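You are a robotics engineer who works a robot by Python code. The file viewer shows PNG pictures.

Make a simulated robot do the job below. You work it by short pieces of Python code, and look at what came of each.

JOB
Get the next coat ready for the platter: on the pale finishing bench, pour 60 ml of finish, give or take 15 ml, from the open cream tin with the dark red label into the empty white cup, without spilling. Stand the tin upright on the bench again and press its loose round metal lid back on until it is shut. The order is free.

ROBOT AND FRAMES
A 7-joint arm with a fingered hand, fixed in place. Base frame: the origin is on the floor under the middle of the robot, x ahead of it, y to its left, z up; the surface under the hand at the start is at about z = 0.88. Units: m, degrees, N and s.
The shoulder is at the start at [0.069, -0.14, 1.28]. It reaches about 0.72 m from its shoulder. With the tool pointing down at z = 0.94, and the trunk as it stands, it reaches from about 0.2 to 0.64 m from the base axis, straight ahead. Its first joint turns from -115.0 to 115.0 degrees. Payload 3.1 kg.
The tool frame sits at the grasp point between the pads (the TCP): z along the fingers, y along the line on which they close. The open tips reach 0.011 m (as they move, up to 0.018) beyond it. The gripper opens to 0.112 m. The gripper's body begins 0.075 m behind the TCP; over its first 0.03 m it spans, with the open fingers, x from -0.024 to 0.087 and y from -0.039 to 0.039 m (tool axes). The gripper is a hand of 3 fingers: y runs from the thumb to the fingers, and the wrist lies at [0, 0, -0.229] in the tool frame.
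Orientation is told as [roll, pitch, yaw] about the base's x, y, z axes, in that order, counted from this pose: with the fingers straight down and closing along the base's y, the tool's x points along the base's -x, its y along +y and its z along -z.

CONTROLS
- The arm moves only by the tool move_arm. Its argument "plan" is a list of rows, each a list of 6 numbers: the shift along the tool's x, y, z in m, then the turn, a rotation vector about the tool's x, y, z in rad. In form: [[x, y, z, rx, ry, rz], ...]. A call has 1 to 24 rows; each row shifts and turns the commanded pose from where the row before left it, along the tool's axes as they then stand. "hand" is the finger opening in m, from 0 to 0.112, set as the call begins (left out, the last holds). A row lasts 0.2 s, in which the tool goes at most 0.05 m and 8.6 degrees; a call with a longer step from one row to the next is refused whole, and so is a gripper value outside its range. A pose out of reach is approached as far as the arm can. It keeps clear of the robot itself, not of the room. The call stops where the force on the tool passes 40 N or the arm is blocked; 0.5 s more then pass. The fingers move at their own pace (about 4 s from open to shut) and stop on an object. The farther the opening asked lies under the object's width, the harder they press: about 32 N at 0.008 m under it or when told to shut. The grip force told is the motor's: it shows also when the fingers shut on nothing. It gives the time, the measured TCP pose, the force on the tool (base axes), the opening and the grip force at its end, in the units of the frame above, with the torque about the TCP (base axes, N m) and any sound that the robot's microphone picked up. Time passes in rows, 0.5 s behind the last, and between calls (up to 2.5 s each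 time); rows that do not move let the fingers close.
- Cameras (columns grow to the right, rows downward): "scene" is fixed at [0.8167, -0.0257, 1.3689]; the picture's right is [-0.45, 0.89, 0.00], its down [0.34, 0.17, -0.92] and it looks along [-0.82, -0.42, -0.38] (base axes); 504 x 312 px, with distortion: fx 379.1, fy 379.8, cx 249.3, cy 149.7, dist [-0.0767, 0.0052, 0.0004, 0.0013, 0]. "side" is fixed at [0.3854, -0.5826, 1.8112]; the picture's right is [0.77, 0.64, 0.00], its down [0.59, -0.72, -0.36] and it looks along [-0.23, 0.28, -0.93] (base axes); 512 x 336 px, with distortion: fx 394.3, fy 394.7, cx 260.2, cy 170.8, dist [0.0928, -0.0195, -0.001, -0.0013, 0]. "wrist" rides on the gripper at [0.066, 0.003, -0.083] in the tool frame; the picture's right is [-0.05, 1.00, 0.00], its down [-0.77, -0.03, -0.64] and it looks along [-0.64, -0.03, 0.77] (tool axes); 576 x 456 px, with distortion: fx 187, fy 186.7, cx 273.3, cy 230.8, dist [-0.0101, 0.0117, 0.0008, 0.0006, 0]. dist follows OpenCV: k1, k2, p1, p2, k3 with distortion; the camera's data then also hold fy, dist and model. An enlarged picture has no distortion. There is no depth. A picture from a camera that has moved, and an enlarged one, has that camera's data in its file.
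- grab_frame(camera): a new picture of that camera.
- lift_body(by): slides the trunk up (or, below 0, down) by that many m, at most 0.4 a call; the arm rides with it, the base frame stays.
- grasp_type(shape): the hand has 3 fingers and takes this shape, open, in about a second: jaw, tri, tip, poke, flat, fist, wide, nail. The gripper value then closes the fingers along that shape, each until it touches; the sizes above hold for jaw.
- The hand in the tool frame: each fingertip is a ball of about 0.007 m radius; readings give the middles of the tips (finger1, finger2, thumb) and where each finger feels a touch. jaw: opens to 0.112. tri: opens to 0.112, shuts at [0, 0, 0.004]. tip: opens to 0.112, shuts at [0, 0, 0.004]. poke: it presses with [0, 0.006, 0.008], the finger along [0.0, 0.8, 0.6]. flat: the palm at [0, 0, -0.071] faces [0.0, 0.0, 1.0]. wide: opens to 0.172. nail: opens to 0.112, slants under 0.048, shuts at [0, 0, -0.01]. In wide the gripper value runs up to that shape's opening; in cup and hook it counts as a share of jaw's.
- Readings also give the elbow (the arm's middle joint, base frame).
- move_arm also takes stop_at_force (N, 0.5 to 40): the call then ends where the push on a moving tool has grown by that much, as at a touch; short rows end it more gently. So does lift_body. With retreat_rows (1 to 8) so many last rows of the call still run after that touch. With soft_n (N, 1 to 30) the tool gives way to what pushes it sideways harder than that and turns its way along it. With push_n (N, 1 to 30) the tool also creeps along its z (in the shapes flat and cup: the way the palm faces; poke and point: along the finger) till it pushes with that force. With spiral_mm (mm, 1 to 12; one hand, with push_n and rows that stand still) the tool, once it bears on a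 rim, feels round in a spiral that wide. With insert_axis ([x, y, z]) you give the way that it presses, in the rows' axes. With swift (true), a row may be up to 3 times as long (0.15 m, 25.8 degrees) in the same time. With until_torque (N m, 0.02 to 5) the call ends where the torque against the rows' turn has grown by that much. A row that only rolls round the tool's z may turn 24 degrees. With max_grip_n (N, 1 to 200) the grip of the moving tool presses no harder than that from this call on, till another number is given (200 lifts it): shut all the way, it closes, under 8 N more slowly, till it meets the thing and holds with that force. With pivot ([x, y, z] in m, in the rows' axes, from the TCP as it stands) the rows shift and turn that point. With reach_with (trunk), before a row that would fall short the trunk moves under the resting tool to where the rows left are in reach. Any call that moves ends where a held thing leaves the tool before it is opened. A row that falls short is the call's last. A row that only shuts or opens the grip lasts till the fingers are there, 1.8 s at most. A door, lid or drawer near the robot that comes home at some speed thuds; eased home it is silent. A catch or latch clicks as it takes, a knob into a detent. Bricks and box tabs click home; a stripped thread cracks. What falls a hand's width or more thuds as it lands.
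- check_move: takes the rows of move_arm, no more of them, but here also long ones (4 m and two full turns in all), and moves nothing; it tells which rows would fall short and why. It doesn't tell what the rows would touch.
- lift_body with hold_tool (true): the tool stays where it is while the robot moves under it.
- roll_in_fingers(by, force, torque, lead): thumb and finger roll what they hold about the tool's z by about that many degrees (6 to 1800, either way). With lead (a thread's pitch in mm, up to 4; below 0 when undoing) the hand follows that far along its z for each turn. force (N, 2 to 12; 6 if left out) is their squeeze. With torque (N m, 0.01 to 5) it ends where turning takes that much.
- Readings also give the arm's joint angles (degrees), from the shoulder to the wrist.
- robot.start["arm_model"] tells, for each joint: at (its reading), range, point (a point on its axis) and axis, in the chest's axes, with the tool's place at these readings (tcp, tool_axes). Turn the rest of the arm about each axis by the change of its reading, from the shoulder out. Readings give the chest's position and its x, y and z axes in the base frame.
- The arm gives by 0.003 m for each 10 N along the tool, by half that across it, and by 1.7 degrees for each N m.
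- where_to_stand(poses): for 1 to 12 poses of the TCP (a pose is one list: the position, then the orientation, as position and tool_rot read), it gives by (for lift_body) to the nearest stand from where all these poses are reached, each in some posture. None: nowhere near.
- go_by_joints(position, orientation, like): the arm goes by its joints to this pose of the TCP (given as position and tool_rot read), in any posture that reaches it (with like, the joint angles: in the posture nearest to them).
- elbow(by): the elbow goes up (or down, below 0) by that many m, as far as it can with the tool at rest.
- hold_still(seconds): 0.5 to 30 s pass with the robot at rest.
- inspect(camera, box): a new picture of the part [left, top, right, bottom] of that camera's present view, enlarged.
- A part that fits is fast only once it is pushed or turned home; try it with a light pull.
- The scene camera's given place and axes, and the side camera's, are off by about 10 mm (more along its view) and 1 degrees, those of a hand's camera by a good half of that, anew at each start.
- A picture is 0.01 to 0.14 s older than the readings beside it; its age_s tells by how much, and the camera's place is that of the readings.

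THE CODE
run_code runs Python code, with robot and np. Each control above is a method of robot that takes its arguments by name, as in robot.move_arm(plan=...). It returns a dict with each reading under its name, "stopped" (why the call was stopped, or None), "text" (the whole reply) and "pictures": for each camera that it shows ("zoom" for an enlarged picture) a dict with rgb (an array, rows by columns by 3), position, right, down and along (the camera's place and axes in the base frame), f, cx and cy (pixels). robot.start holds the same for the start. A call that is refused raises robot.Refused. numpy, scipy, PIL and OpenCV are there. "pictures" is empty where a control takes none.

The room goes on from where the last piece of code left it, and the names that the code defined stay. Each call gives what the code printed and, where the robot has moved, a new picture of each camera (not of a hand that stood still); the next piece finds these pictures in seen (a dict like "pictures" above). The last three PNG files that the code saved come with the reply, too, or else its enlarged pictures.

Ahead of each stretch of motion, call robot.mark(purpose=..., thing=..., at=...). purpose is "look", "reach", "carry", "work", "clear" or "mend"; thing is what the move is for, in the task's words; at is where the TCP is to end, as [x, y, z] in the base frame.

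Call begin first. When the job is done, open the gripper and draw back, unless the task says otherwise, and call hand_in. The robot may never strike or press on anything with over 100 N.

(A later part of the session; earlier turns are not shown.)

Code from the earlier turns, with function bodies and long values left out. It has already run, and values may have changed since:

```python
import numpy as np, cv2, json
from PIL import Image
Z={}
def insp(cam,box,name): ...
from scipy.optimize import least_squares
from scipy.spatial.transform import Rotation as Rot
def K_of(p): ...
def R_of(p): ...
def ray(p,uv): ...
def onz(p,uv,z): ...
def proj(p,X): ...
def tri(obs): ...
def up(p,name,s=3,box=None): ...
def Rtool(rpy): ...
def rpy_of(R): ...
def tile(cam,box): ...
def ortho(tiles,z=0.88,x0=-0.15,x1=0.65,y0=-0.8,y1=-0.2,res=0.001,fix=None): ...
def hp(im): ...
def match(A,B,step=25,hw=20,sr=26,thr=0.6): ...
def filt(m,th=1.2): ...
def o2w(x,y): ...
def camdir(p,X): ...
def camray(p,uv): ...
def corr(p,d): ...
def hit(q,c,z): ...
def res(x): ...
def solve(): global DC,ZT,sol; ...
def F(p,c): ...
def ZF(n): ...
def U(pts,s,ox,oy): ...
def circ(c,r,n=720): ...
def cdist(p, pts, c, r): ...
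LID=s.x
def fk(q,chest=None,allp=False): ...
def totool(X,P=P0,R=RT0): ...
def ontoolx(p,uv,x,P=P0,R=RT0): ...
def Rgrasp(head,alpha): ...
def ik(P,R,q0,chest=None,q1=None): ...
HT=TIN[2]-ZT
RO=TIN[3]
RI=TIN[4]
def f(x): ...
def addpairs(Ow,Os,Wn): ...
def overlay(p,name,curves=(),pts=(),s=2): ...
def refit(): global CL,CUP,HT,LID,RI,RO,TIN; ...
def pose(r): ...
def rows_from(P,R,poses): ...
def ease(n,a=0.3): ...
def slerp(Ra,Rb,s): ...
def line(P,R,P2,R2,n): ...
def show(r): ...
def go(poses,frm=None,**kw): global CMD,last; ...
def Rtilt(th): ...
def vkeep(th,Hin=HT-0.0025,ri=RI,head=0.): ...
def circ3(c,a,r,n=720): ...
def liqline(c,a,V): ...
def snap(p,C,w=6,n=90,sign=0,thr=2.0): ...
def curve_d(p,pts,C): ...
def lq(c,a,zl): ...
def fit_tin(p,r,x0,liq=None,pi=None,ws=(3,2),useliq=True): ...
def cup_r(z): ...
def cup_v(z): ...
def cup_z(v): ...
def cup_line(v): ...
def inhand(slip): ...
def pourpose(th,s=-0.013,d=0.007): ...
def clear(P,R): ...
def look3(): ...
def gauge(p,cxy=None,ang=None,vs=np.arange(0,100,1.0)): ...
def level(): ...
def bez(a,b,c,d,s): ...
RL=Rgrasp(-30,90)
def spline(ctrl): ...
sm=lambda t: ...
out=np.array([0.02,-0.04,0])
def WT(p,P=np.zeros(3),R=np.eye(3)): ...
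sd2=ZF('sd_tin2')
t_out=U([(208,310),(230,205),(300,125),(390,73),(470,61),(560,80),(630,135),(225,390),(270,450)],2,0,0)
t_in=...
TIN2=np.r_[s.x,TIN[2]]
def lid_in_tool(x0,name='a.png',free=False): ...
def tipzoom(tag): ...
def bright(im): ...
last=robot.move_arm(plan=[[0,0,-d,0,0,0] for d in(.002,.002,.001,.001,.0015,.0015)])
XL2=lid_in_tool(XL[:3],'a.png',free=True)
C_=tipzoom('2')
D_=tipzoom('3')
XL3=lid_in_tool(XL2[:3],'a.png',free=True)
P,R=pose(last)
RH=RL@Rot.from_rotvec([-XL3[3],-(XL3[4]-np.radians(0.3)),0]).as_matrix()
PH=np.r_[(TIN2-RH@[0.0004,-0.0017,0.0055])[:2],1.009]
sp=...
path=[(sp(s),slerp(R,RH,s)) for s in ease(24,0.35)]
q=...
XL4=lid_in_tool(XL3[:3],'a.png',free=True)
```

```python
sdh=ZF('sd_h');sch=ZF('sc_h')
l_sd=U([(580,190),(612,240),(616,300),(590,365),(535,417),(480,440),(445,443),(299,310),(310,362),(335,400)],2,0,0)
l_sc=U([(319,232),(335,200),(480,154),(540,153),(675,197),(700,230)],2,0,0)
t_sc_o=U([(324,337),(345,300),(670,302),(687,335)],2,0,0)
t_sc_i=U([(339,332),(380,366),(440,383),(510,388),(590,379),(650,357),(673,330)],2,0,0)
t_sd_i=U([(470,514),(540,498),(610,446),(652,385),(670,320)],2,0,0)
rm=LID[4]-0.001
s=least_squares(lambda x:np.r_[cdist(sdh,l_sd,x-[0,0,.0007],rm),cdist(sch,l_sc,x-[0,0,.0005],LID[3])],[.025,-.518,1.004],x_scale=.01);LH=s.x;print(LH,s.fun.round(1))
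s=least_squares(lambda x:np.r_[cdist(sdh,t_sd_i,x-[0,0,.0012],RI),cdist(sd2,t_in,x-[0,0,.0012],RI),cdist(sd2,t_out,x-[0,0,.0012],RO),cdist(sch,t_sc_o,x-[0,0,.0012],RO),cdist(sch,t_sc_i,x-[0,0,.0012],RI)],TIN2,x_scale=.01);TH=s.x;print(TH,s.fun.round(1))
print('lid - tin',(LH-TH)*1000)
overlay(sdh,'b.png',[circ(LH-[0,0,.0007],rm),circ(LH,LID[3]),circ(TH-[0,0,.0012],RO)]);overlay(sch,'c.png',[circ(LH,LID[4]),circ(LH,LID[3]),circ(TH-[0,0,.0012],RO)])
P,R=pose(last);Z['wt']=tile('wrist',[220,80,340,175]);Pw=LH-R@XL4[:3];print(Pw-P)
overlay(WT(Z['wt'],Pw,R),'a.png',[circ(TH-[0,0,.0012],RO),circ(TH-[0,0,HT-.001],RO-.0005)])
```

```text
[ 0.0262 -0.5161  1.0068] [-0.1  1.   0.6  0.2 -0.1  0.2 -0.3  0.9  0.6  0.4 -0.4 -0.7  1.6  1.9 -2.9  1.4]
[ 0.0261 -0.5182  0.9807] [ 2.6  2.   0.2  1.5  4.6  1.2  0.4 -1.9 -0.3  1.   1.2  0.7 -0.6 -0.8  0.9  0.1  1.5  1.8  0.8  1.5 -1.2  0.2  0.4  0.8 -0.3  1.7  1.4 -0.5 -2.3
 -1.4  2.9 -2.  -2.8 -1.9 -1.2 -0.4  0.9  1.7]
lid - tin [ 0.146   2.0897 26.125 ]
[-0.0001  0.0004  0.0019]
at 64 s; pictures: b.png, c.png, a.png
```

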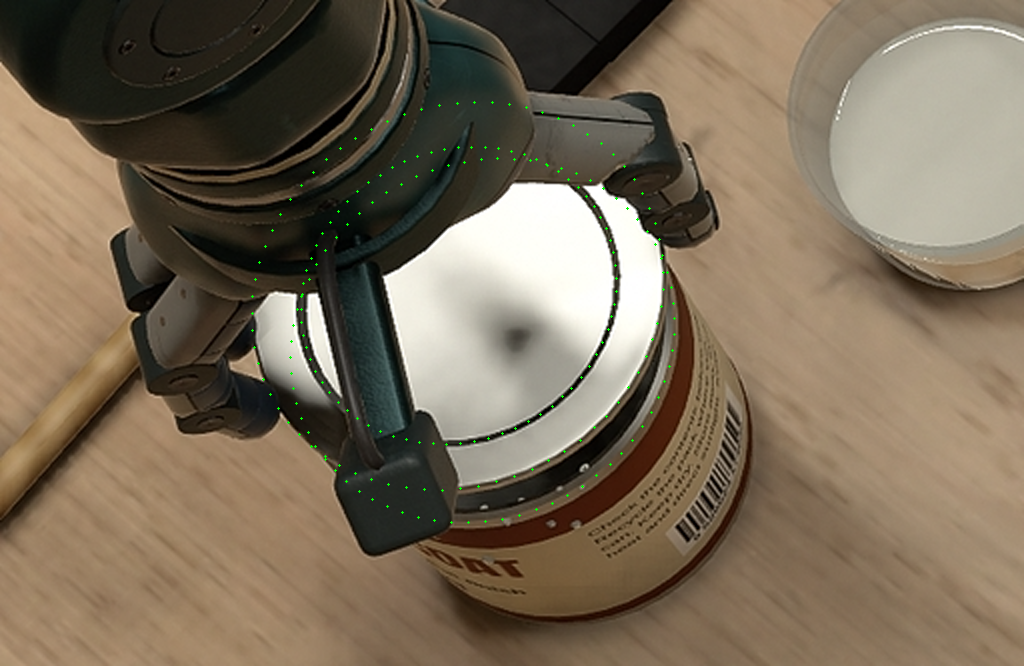

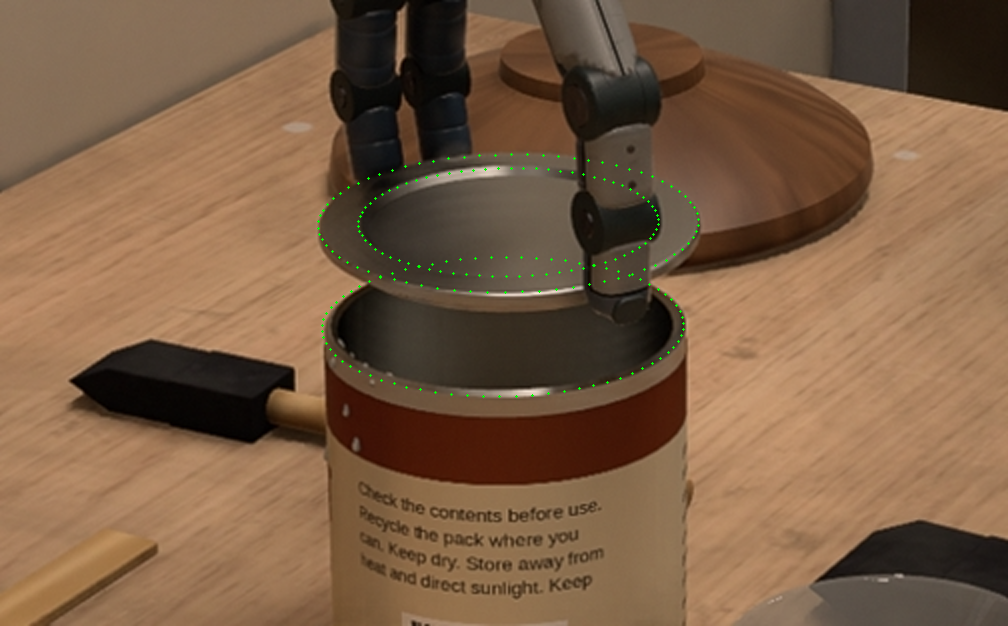

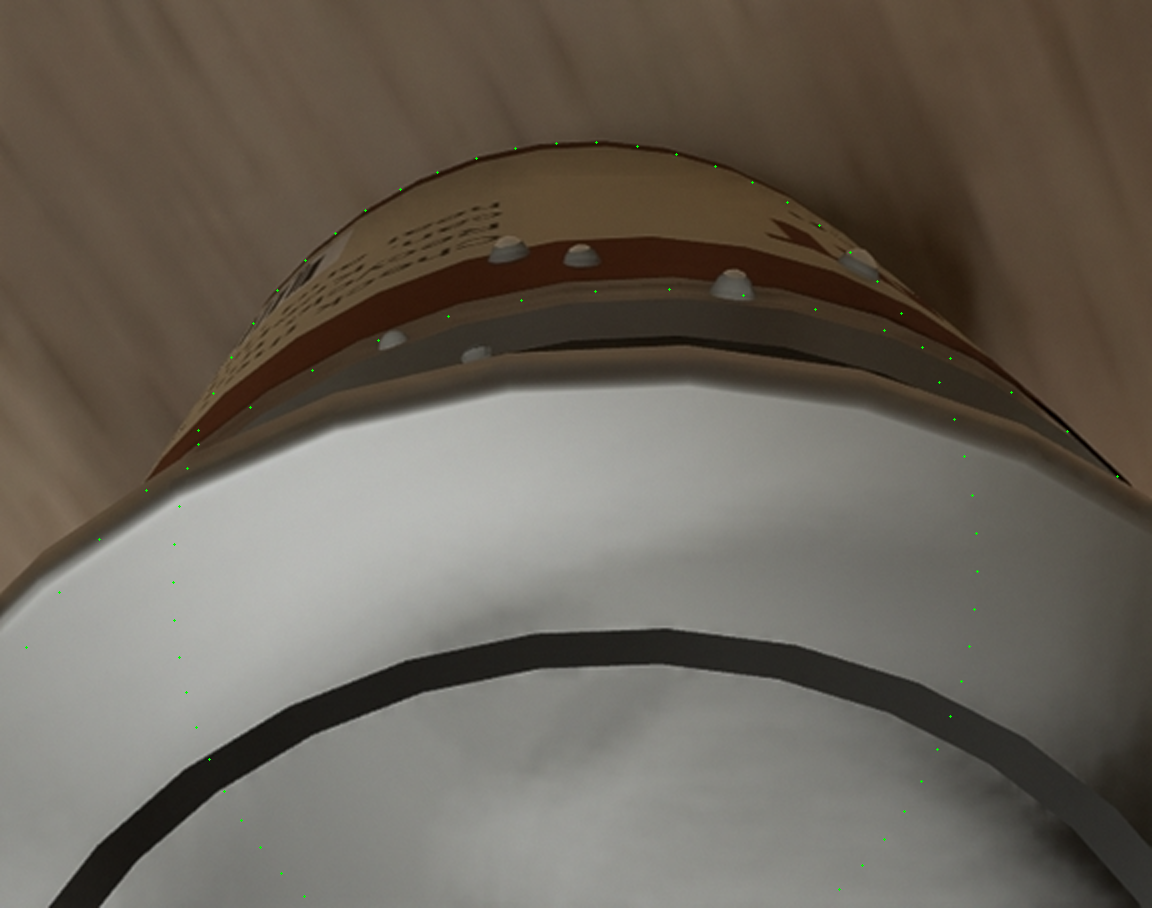

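```python
P,R=pose(last)
d=np.array([-0.0002,-0.0019,-0.0165])
robot.mark(purpose='carry',thing='loose round metal lid',at=(P+d-[0,0,.006]).round(4).tolist())
go([(P+d*[min(1,1.5*s),min(1,1.5*s),s],R) for s in ease(5)])
def lid_world(x0):
    Z['sd_h']=tile('side',[110,162,196,218]);Z['sc_h']=tile('scene',[178,130,262,182])
    sdh=ZF('sd_h');sch=ZF('sc_h');x=np.array(x0)
    for w in (5,3):
        e=snap(sdh,circ(x,LID[4]),w,sign=1,thr=15,n=120);e2=snap(sch,circ(x-[0,0,.0005],LID[3]),w,thr=3,n=120)
        cen=proj(sch,x)[0];e2=e2[e2[:,1]<cen[1]+6]
        s=least_squares(lambda x:np.r_[cdist(sdh,e,x,LID[4]-.0003),cdist(sch,e2,x-[0,0,.0005],LID[3])],x,x_scale=.01,loss='cauchy',f_scale=.7);x=s.x
    print('lid - tin',(x-TH)*1000,len(e),len(e2),np.median(abs(s.fun)))
    overlay(sdh,'b.png',[circ(x,LID[4]),circ(x,LID[3])]);overlay(sch,'c.png',[circ(x,LID[3])]);return x
LH2=lid_world(LH+d)
XL5=lid_in_tool(XL4[:3],'a.png',free=True)
```

```text
clock: 65.1
position: [0.0253, -0.5188, 0.9936]
tool_rot: [-0.1, -1.0, 150.0]
wrist_force: [-0.2, -0.4, -1.4]
ft_torque: [-0.02, 0.02, -0.01]
grip_width: 0.0865
grip_force: 3.1
fingertips: [[0.0098, 0.0491, 0.0041], [-0.0108, 0.0495, 0.0054], [0.0002, -0.0524, 0.0044]]
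touch: [[0.0093, 0.0442, 0.0041], [-0.0077, 0.0437, 0.0057], [0.0, -0.0465, 0.005]]
joint angles: [77.5, 21.5, 61.4, 81.1, -1.6, 37.7, 22.3]
elbow: [0.0535, -0.3596, 1.3847]
joints allow a turn about the tool's z of: [150.0, -200.0]
chest position: [-0.0001, -0.0023, 1.2995]
err mm [ 1.   2.1 -0.2] deg [ 0.09 -0.05 -0.  ] stopped None
lid - tin [ 1.3227  0.8576 10.2288] 59 52 0.26547745619291585
lid in tool [ 0.0004 -0.0031  0.0054] [-0.5  0.8] 0.02
at 65 s; pictures: scene, wrist, side, b.png, c.png, a.png
```

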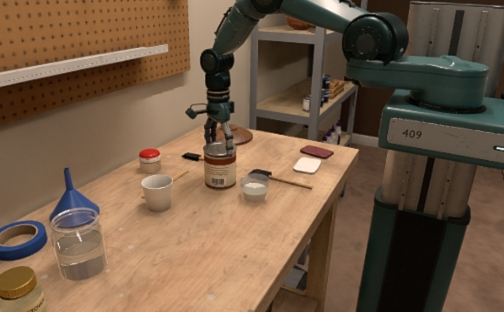

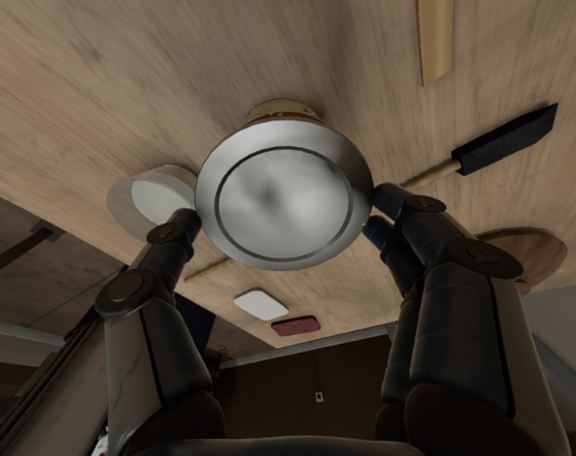

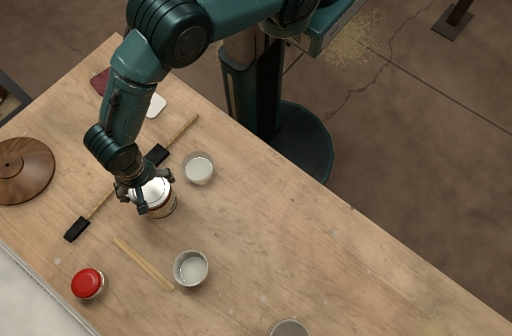

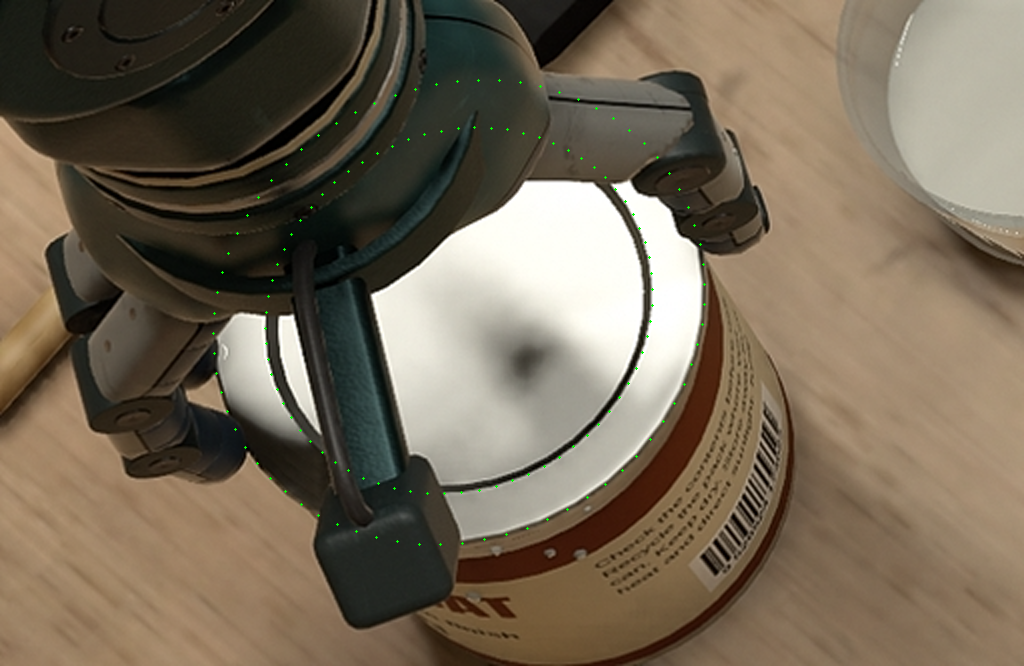

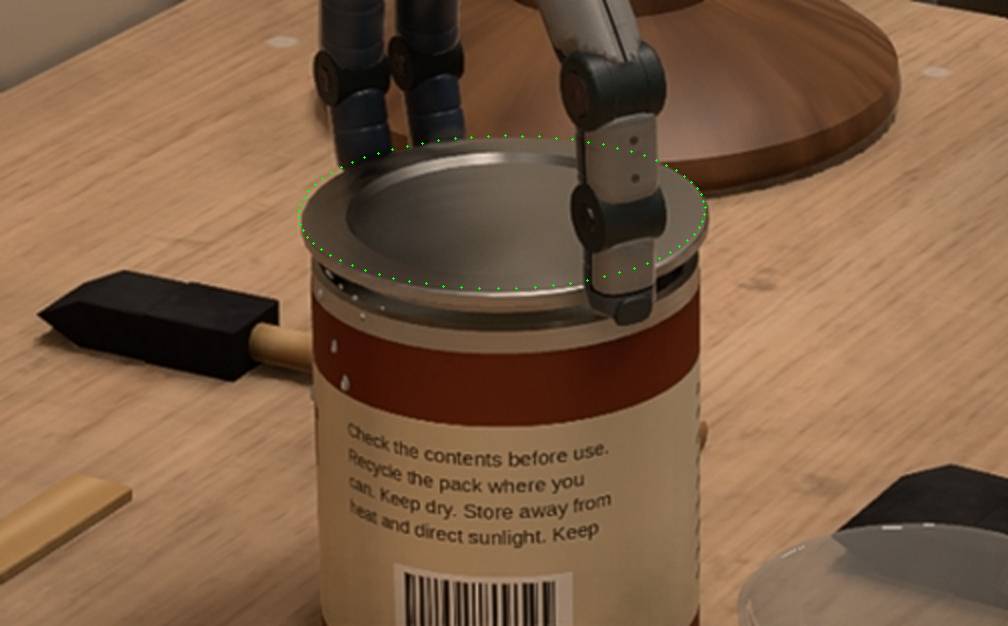

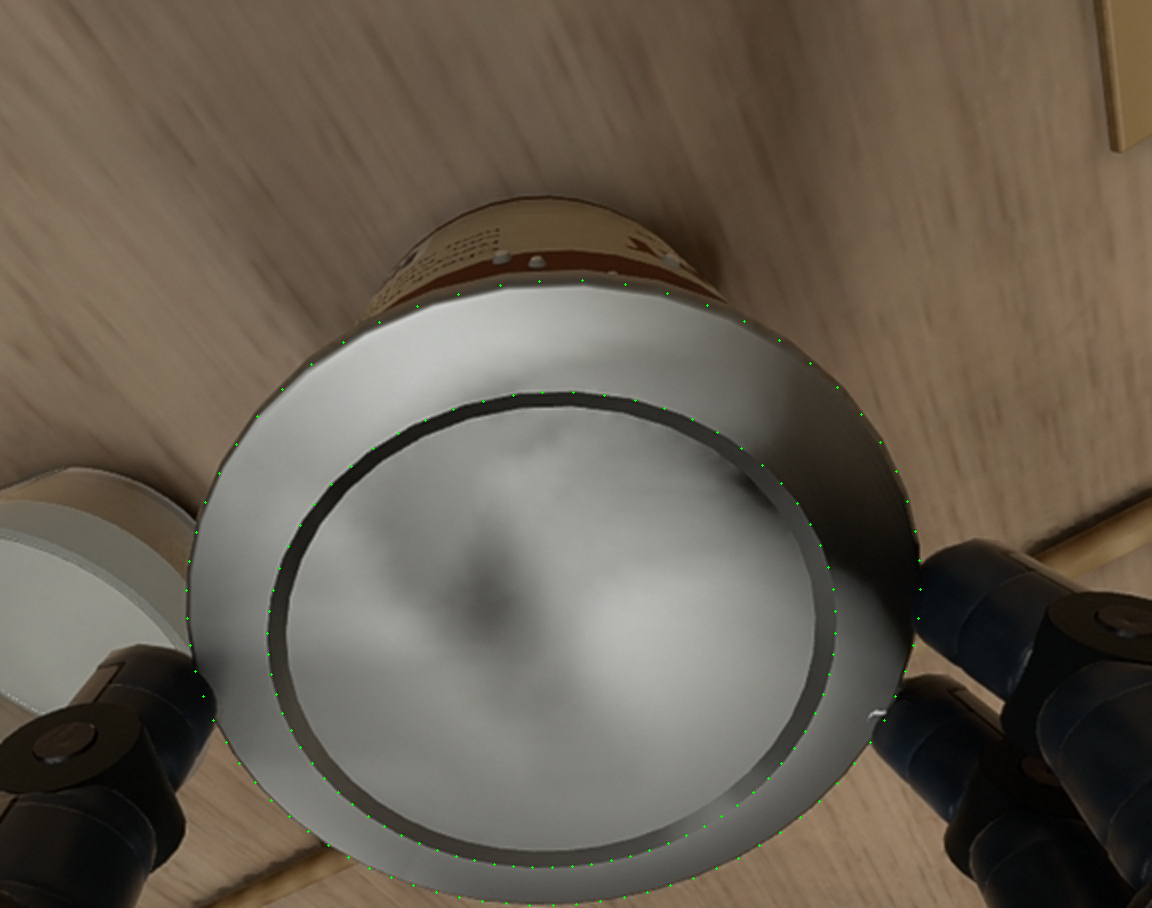

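```python
P,R=pose(last)
path=[(P+np.array([-0.0012*f_,-0.0009*f_,-z]),R) for f_,z in((.6,.001),(1,.002),(1,.0035),(1,.005),(1,.0062),(1,.0074))]
robot.mark(purpose='carry',thing='loose round metal lid',at=path[-1][0].round(4).tolist())
go(path,stop_at_force=2.5)
dP=pose(last)[0]-P;print(dP)
XL5=lid_in_tool(XL4[:3],'a.png',free=True)
LH3=lid_world(np.r_[TH[:2],LH2[2]+dP[2]+(XL4[2]-XL5[2])])
```

```text
clock: 66.5
position: [0.0241, -0.5215, 0.988]
tool_rot: [-0.1, -1.0, 150.0]
wrist_force: [-0.2, 1.0, -1.0]
ft_torque: [-0.02, 0.01, -0.02]
grip_width: 0.0865
grip_force: 3.3
fingertips: [[0.0098, 0.0491, 0.0041], [-0.0108, 0.0495, 0.0054], [0.0002, -0.0524, 0.0044]]
touch: [[0.0089, 0.0435, 0.0046], [-0.0082, 0.0439, 0.0052], [-0.0005, -0.0471, 0.0056]]
joint angles: [77.8, 21.3, 62.9, 79.8, -1.6, 37.6, 22.2]
elbow: [0.0533, -0.3585, 1.3788]
joints allow a turn about the tool's z of: [150.0, -200.0]
chest position: [-0.0002, -0.0023, 1.2995]
err mm [ 0.  -1.8  1.8] deg [0. 0. 0.] stopped None
[-0.0012 -0.0027 -0.0056]
lid in tool [ 0.0003 -0.0032  0.0054] [-0.5  0.8] 0.03
lid - tin [-0.2296 -0.5766  4.3094] 59 51 0.2923973679701422
at 67 s; pictures: scene, wrist, side, a.png, b.png, c.png
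```

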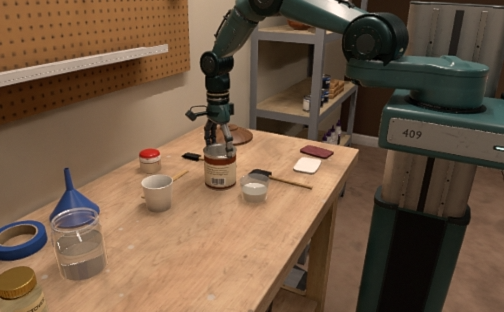

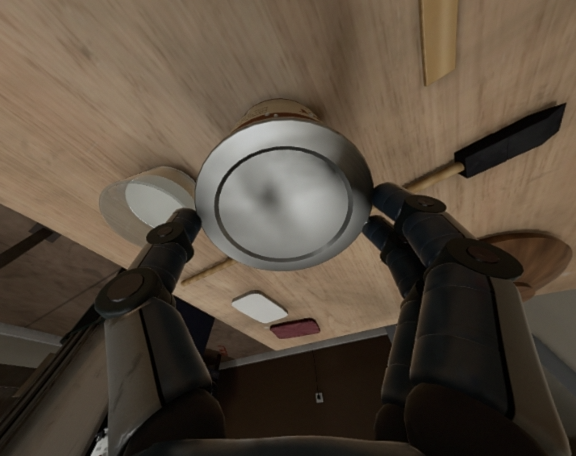

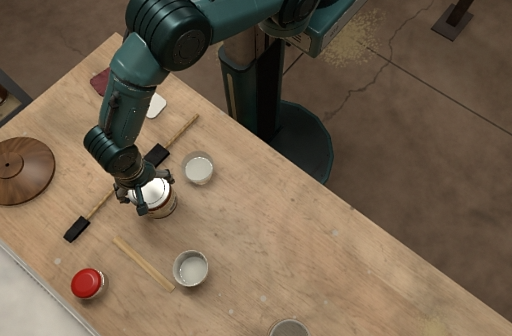

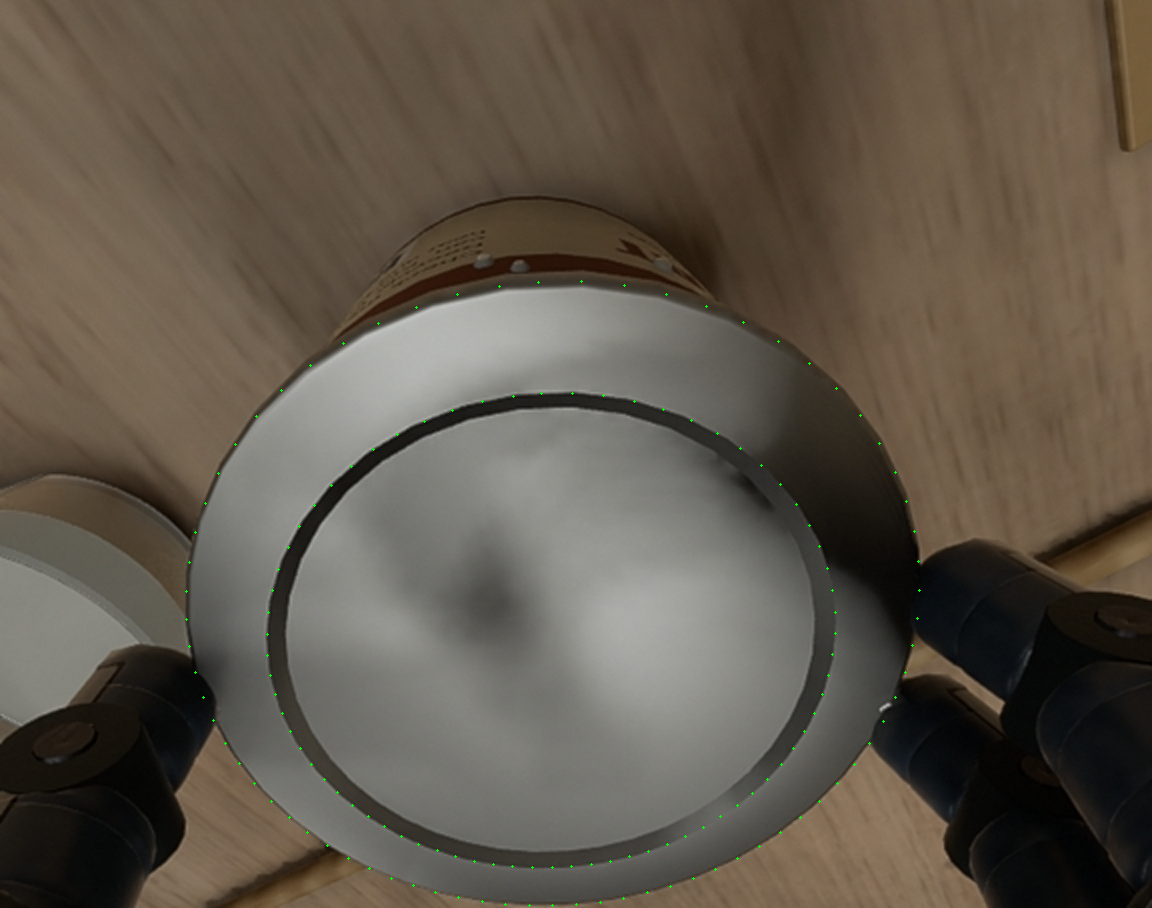

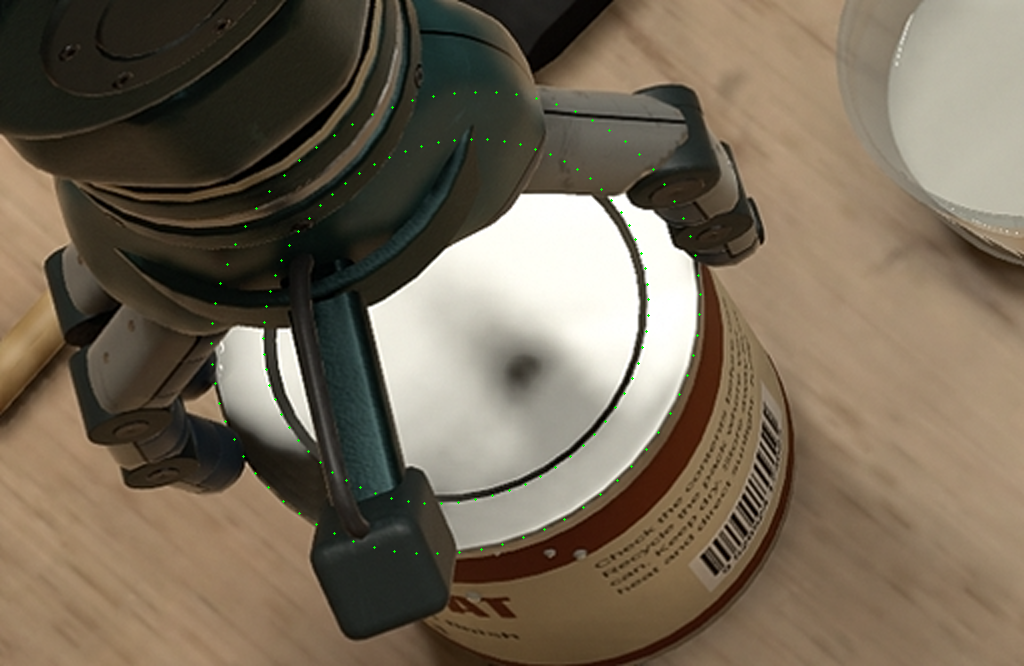

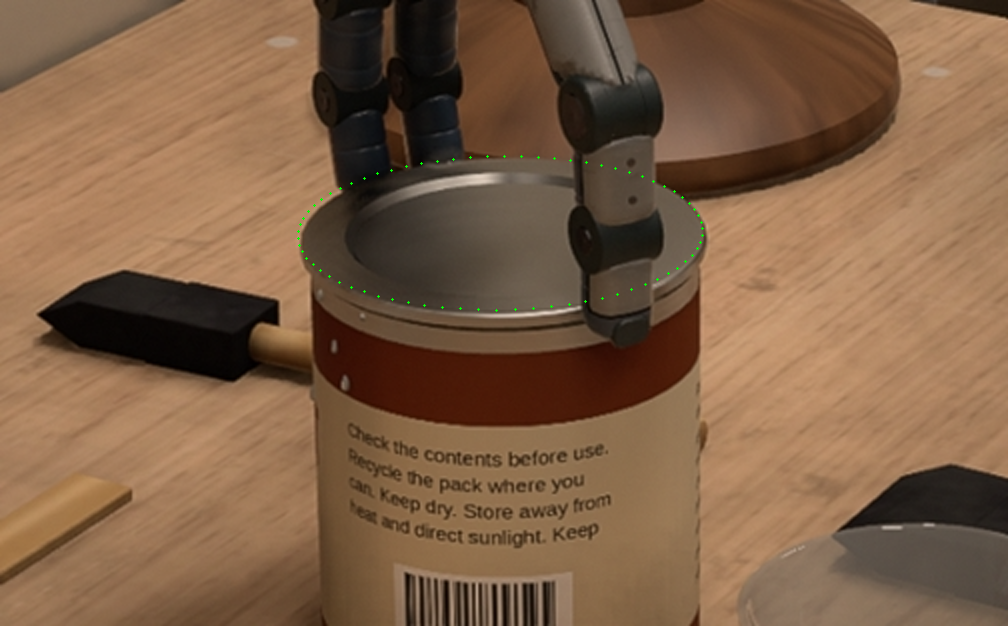

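```python
P,R=pose(last)
path=[(P+np.array([0.0*f_,0.0004*f_,-z]),R) for f_,z in((.6,.001),(1,.002),(1,.0028))]
robot.mark(purpose='carry',thing='loose round metal lid',at=path[-1][0].round(4).tolist())
go(path,stop_at_force=2.5)
dP=pose(last)[0]-P;print(dP)
XL6=lid_in_tool(XL5[:3],'a.png',free=True)
LH4=lid_world(np.r_[TH[:2],LH3[2]-0.0015])
```

```text
clock: 67.8
position: [0.0245, -0.5197, 0.9867]
tool_rot: [-0.1, -1.0, 150.0]
wrist_force: [0.1, -0.1, 0.0]
ft_torque: [-0.02, -0.03, -0.02]
grip_width: 0.0865
grip_force: 3.8
fingertips: [[0.0098, 0.0491, 0.0041], [-0.0106, 0.0499, 0.0046], [0.0002, -0.0524, 0.0044]]
touch: [[0.0098, 0.0437, 0.0037], [-0.0076, 0.0444, 0.0049], [0.0, -0.046, 0.0037]]
joint angles: [77.7, 21.3, 63.1, 79.9, -1.6, 37.3, 22.2]
elbow: [0.0522, -0.3567, 1.3785]
joints allow a turn about the tool's z of: [150.0, -200.0]
chest position: [-0.0002, -0.0022, 1.2995]
stopped in row 3: the force on the tool changed by as much as was asked; the commanded pose now lies on the row's line, as far along as the tool got
err mm [0.4 1.4 1.5] deg [0. 0. 0.] stopped stopped in row 3: the force on the tool changed by as much as was asked; the commanded pose now lies on the row's line, as far along as the tool got
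[ 0.0004  0.0018 -0.0013]
lid in tool [ 0.0004 -0.003   0.0046] [-0.   1.2] 0.04
lid - tin [-0.2509 -0.1944  2.6583] 59 56 0.4766792725852985
at 68 s; pictures: scene, wrist, side, a.png, b.png, c.png
```

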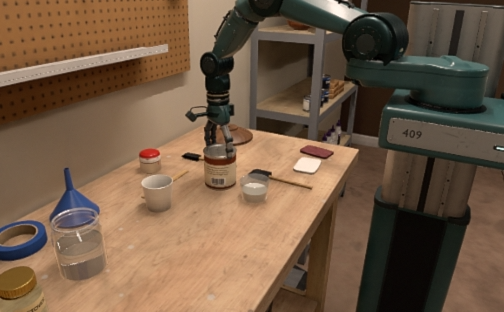

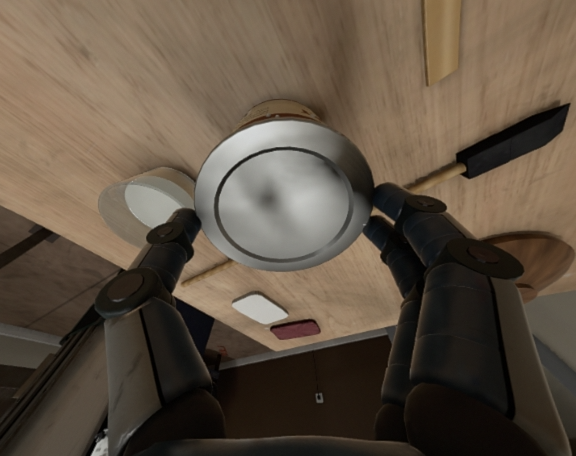

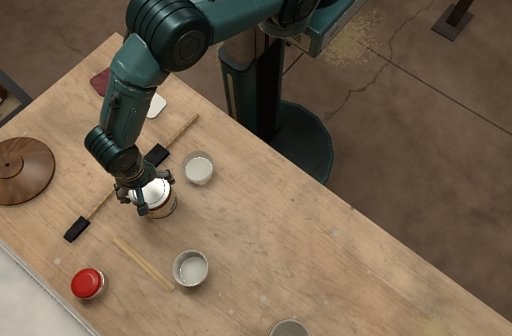

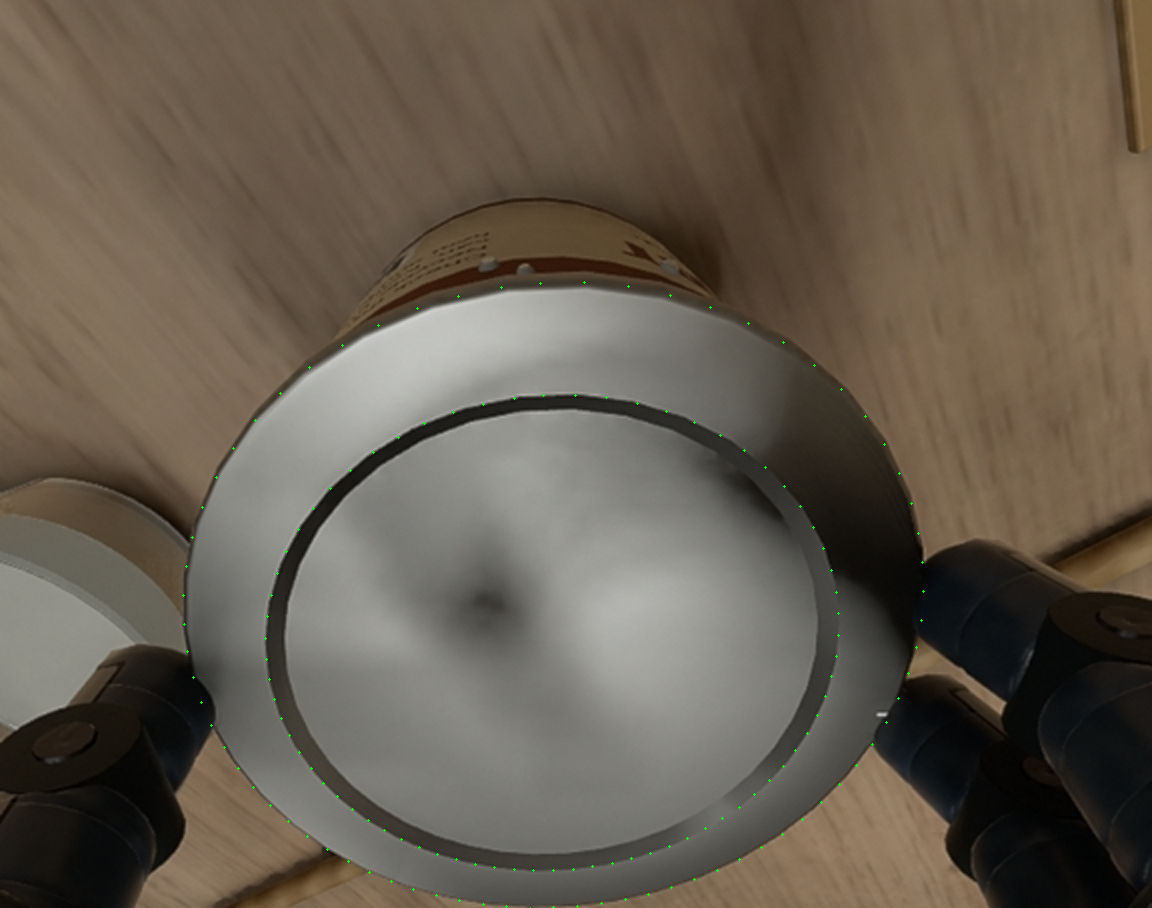

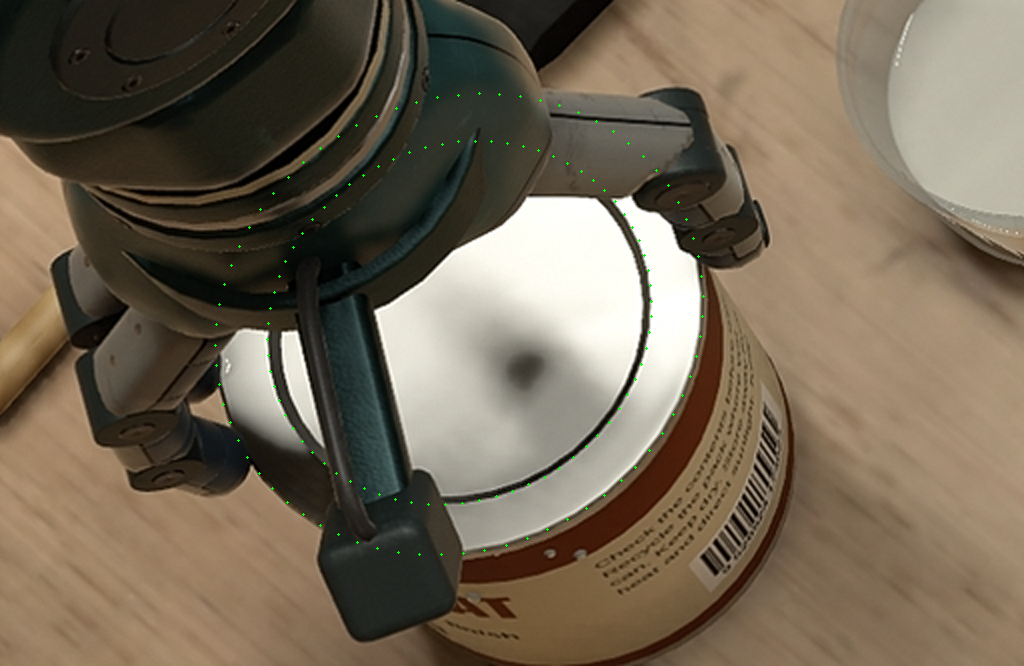

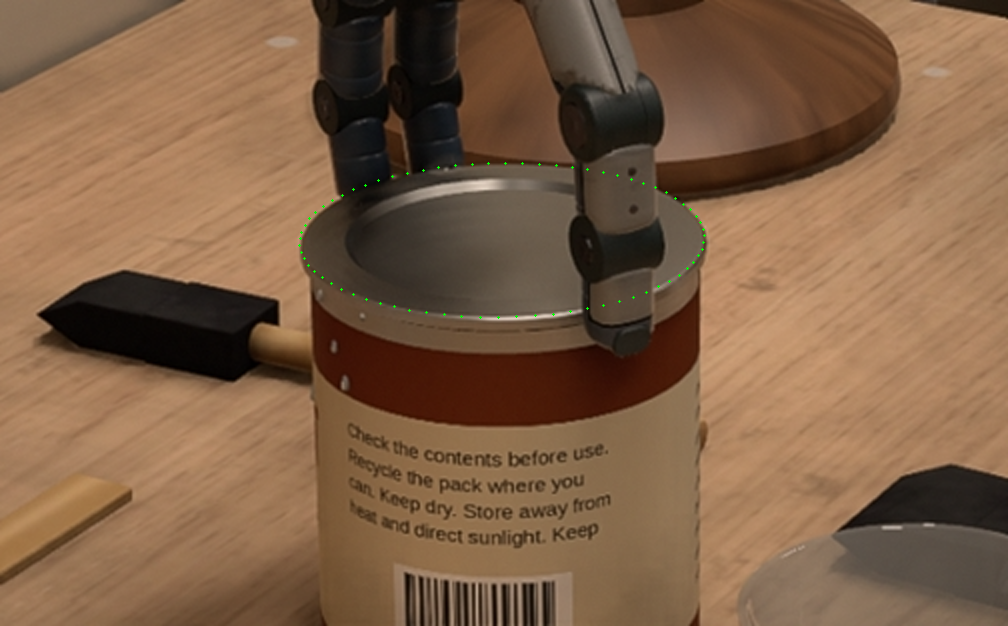

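```python
P,R=pose(last);PLID=P.copy();Z['sc_rest']=Z['sc_h']
PP=np.r_[(P+R@[0.0004,-0.0017,0.005])[:2],P[2]+0.0075]
robot.mark(purpose='reach',thing='top of the round metal lid',at=PP.round(4).tolist())
go([(P,R),(P,R)]+line(P,R,PP+[0,0,0.006],RL,3),hand=0.098)
assert last['grip_width']>0.094
P,R=pose(last)
go([(P,R)],hand=0.045,max_grip_n=200)
robot.mark(purpose='work',thing='press the round metal lid back on the tin until it is shut',at=PP.round(4).tolist())
last=robot.move_arm(plan=[[0,0,d,0,0,0] for d in(.003,.002,.0015,.0015,.001)],stop_at_force=4);show(last)
last=robot.move_arm(plan=[[0]*6]*7,push_n=30);show(last)
insp('scene',[178,130,262,182],'sc_press');up(Z['sc_press'],'c.png',2)
```

```text
clock: 70.1
position: [0.0252, -0.5191, 0.9989]
tool_rot: [-0.2, -0.3, 150.0]
wrist_force: [-0.3, -0.7, -0.2]
ft_torque: [-0.06, 0.0, 0.0]
grip_width: 0.0962
grip_force: 0.1
fingertips: [[0.0102, 0.0563, 0.0047], [-0.0098, 0.0554, 0.0053], [0.0004, -0.0574, 0.0028]]
joint angles: [77.5, 22.0, 60.3, 82.3, -0.4, 37.6, 20.8]
elbow: [0.0537, -0.3558, 1.3846]
joints allow a turn about the tool's z of: [160.0, -200.0]
chest position: [-0.0002, -0.0023, 1.2995]
err mm [-0.4 -0.7 -1.3] deg [ 0.32  0.16 -0.  ] stopped None
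clock: 72.0
position: [0.0247, -0.5191, 0.9988]
tool_rot: [-0.2, -0.3, 150.0]
wrist_force: [-0.1, 0.3, -0.5]
mean force: [-0.03, -0.01, 0.12]
ft_torque: [0.01, 0.0, -0.01]
grip_width: 0.0434
grip_force: 0.1
fingertips: [[0.01, 0.0281, 0.0039], [-0.0097, 0.0286, 0.0057], [0.0, -0.0302, 0.0048]]
joint angles: [77.6, 22.0, 60.3, 82.2, -0.4, 37.6, 20.7]
elbow: [0.0539, -0.3549, 1.39]
joints allow a turn about the tool's z of: [160.0, -200.0]
chest position: [-0.0002, -0.0023, 1.2995]
err mm [-0.5  0.  -0.1] deg [0. 0. 0.] stopped None
clock: 73.5
position: [0.0251, -0.5202, 0.9942]
tool_rot: [-0.1, -0.3, 150.0]
wrist_force: [0.6, -0.2, 1.3]
ft_torque: [-0.03, 0.01, 0.01]
grip_width: 0.0452
grip_force: 0.2
fingertips: [[0.0106, 0.0303, 0.0039], [-0.0103, 0.03, 0.0038], [0.0, -0.0302, 0.0048]]
touch: [[0.0117, 0.0295, 0.0119], [-0.0079, 0.0299, 0.0118], -]
joint angles: [77.6, 21.8, 61.2, 81.4, -0.4, 37.5, 20.9]
elbow: [0.0541, -0.355, 1.386]
joints allow a turn about the tool's z of: [150.0, -200.0]
chest position: [-0.0, -0.0023, 1.2995]
heard: snap
stopped in row 5: the force on the tool changed by as much as was asked; the commanded pose now lies on the row's line, as far along as the tool got
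clock: 75.2
position: [0.0249, -0.5203, 0.9937]
tool_rot: [0.5, 0.0, 150.0]
wrist_force: [-0.3, -0.9, 30.2]
mean force: [0.29, -0.86, 24.62]
ft_torque: [-0.01, 0.02, 0.0]
grip_width: 0.0456
grip_force: 0.0
fingertips: [[0.0099, 0.0287, 0.0035], [-0.0097, 0.03, 0.004], [-0.0003, -0.0296, 0.0028]]
touch: [[0.0099, 0.0302, 0.0122], [-0.0105, 0.0303, 0.0126], [-0.0003, -0.0332, 0.0107]]
joint angles: [77.6, 21.8, 61.9, 80.7, -0.4, 37.0, 20.9]
elbow: [0.0553, -0.3584, 1.3793]
joints allow a turn about the tool's z of: [150.0, -200.0]
chest position: [-0.0007, 0.0017, 1.3003]
sc_press {'position': array([ 0.8167, -0.0257,  1.3689]), 'right': array([-0.4541,  0.891 ,  0.    ]), 'down': array([ 0.3406,  0.1736, -0.924 ]), 'along': array([-0.8233, -0.4196, -0.3823]), 'f': 2266.6, 'cx': 428.1, 'cy': 118.6, 'age_s': 0.024, 'rgb': (313, 504, 3)}
at 75 s; pictures: scene, wrist, side, sc_press.png, c.png
```

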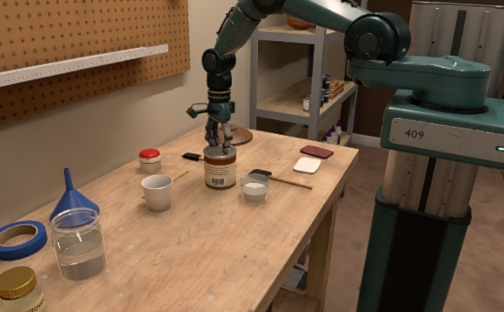

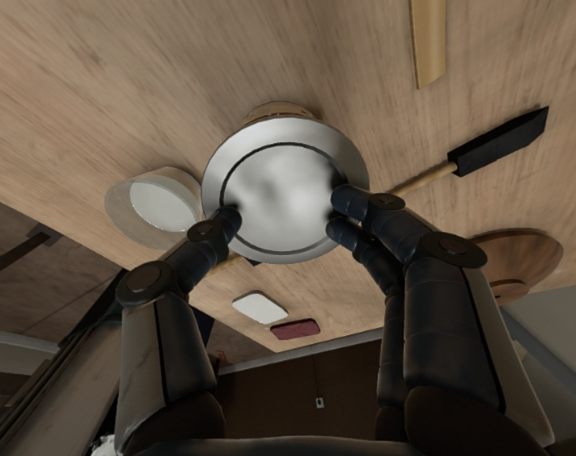

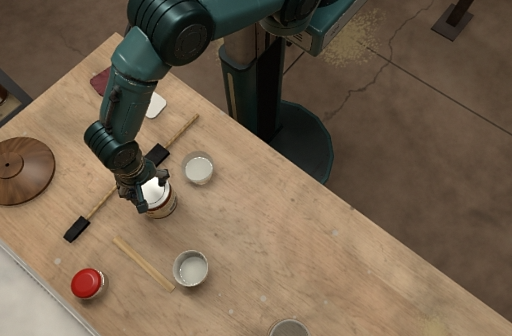

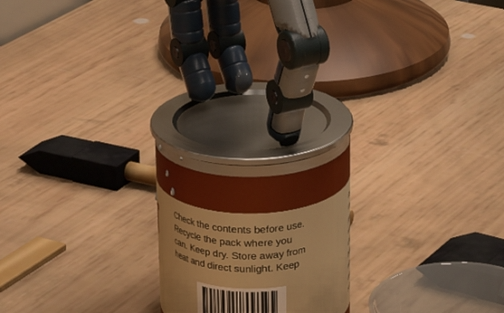

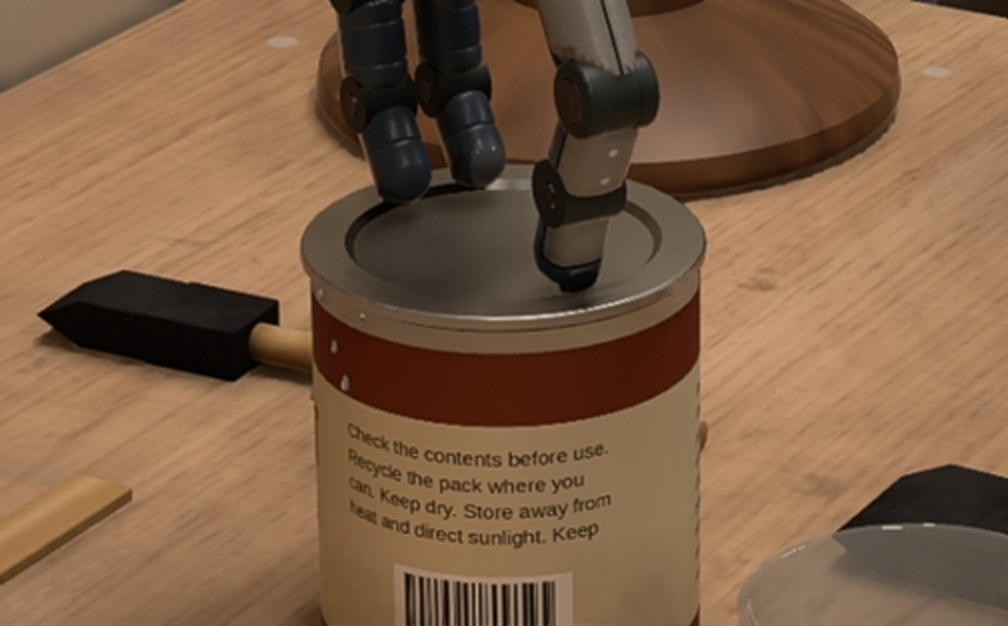

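```python
robot.mark(purpose='reach',thing='edge of the round metal lid, for a light pull',at=(PLID-[0,0,.001]).round(4).tolist())
last=robot.move_arm(plan=[[0,0,-d,0,0,0] for d in(.005,.005,.004)]);show(last)
P,R=pose(last)
assert P[2]>0.9965
go([(P,R)],hand=0.100)
assert last['grip_width']>0.096
P,R=pose(last)
XL7=lid_in_tool([0.0,-0.002,P[2]-PLID[2]+0.005],'a.png',free=True)
assert np.hypot(XL7[0],XL7[1]+0.002)<0.004
PG2=P+R@[XL7[0],XL7[1]+0.002,XL7[2]-0.003]
go(line(P,R,PG2,R,4))
last=robot.move_arm(plan=[[0]*6]*4,hand=0.078,max_grip_n=5);show(last)
XL8=lid_in_tool([0.0,-0.002,0.003],'a.png',free=True)
insp('scene',[176,138,264,194],'sc_pull0')
```

```text
clock: 76.3
position: [0.0251, -0.5196, 0.9948]
tool_rot: [0.1, -0.2, 150.0]
wrist_force: [0.3, -0.3, -0.2]
ft_torque: [0.01, -0.02, 0.02]
grip_width: 0.043
grip_force: 0.0
fingertips: [[0.0099, 0.0283, 0.0051], [-0.0098, 0.0288, 0.0045], [0.0, -0.0301, 0.0041]]
joint angles: [77.2, 22.3, 60.6, 82.3, -0.4, 37.1, 20.9]
elbow: [0.0557, -0.3579, 1.3869]
joints allow a turn about the tool's z of: [150.0, -200.0]
chest position: [-0.0012, -0.0023, 1.2987]
Traceback (most recent call last):
  File "code50", line 4, in <module>
    assert P[2]>0.9965
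           ^^^^^^^^^^^
AssertionError
at 76 s; pictures: scene, wrist, side
```

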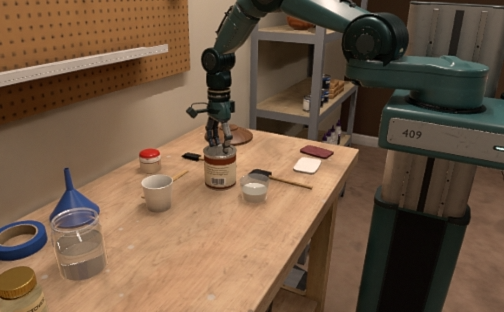

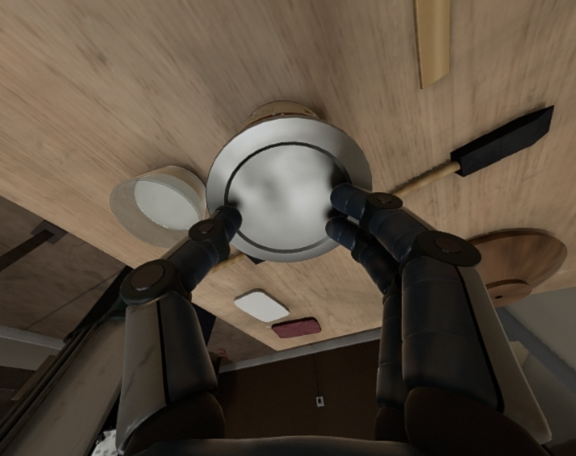

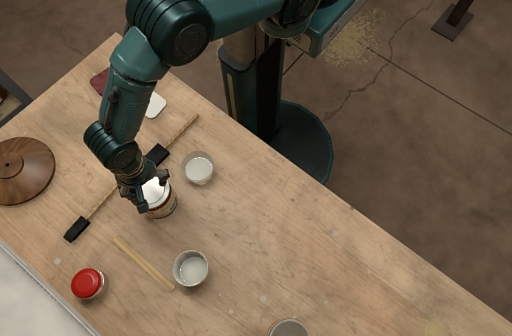

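```python
robot.mark(purpose='reach',thing='edge of the round metal lid, for a light pull',at=(PLID-[0,0,.001]).round(4).tolist())
last=robot.move_arm(plan=[[0,0,-.003,0,0,0]]+[[0]*6]*7,hand=0.101);show(last)
P,R=pose(last)
XL7=lid_in_tool([0.0,-0.001,P[2]-PLID[2]+0.005],'a.png',free=True)
assert last['grip_width']>0.096 and np.hypot(XL7[0],XL7[1]+0.002)<0.004
PG2=P+R@[XL7[0],XL7[1]+0.002,XL7[2]-0.003]
go([(P+(PG2-P)*[min(1,2*s),min(1,2*s),s],R) for s in ease(4)])
last=robot.move_arm(plan=[[0]*6]*4,hand=0.078,max_grip_n=5);show(last)
XL8=lid_in_tool([0.0,-0.002,0.003],'a.png',free=True)
insp('scene',[176,138,264,194],'sc_pull0');
```

```text
clock: 78.0
position: [0.0239, -0.5181, 0.9991]
tool_rot: [0.1, -0.2, 150.0]
wrist_force: [0.3, 0.8, 1.0]
mean force: [0.11, 0.07, -0.08]
ft_torque: [-0.01, 0.0, -0.02]
grip_width: 0.1011
grip_force: 0.1
fingertips: [[0.0103, 0.0584, 0.0054], [-0.0096, 0.0564, 0.0048], [-0.0002, -0.0589, 0.0036]]
joint angles: [77.3, 22.3, 60.3, 82.3, -0.4, 37.5, 20.7]
elbow: [0.0558, -0.356, 1.3903]
joints allow a turn about the tool's z of: [150.0, -200.0]
chest position: [-0.0012, -0.0022, 1.2989]
lid in tool [ 0.0006 -0.0006  0.0167] [0.  0.5] 0.02
clock: 79.1
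position: [0.025, -0.5201, 0.9854]
tool_rot: [0.0, -0.2, 150.0]
wrist_force: [-0.4, 0.1, 0.2]
ft_torque: [-0.02, 0.02, 0.01]
grip_width: 0.1011
grip_force: 0.0
fingertips: [[0.0103, 0.0584, 0.0054], [-0.0096, 0.0564, 0.0048], [-0.0002, -0.0589, 0.0036]]
joint angles: [77.4, 21.9, 62.9, 80.5, -0.4, 36.6, 21.0]
elbow: [0.053, -0.357, 1.3775]
joints allow a turn about the tool's z of: [150.0, -200.0]
chest position: [-0.0012, -0.0023, 1.2989]
err mm [ 1.4 -0.5  0. ] deg [ 0.09 -0.05 -0.  ] stopped None
clock: 80.5
position: [0.0249, -0.5199, 0.9853]
tool_rot: [0.1, -0.2, 150.0]
wrist_force: [0.4, 0.2, 1.0]
mean force: [-0.01, 0.11, 0.07]
ft_torque: [0.01, 0.01, -0.02]
grip_width: 0.0903
grip_force: 5.2
fingertips: [[0.0103, 0.0508, 0.0044], [-0.0104, 0.0504, 0.0056], [0.0007, -0.0502, 0.0042]]
touch: [[0.0088, 0.046, 0.0043], [-0.0079, 0.0454, 0.0044], [0.0005, -0.0447, 0.003]]
joint angles: [77.4, 22.0, 62.8, 80.7, -0.4, 36.4, 20.9]
elbow: [0.0535, -0.3598, 1.3787]
joints allow a turn about the tool's z of: [150.0, -200.0]
chest position: [-0.0011, -0.0022, 1.2989]
lid in tool [-0.0008 -0.0013  0.0038] [-0.   0.5] 0.03
sc_pull0 {'position': array([ 0.8167, -0.0257,  1.3689]), 'right': array([-0.4541,  0.891 ,  0.    ]), 'down': array([ 0.3406,  0.1736, -0.924 ]), 'along': array([-0.8233, -0.4196, -0.3823]), 'f': 2113.1, 'cx': 416.3, 'cy': 65.1, 'age_s': 0.033, 'rgb': (313, 504, 3)}
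at 81 s; pictures: scene, wrist, side, a.png, sc_pull0.png
```

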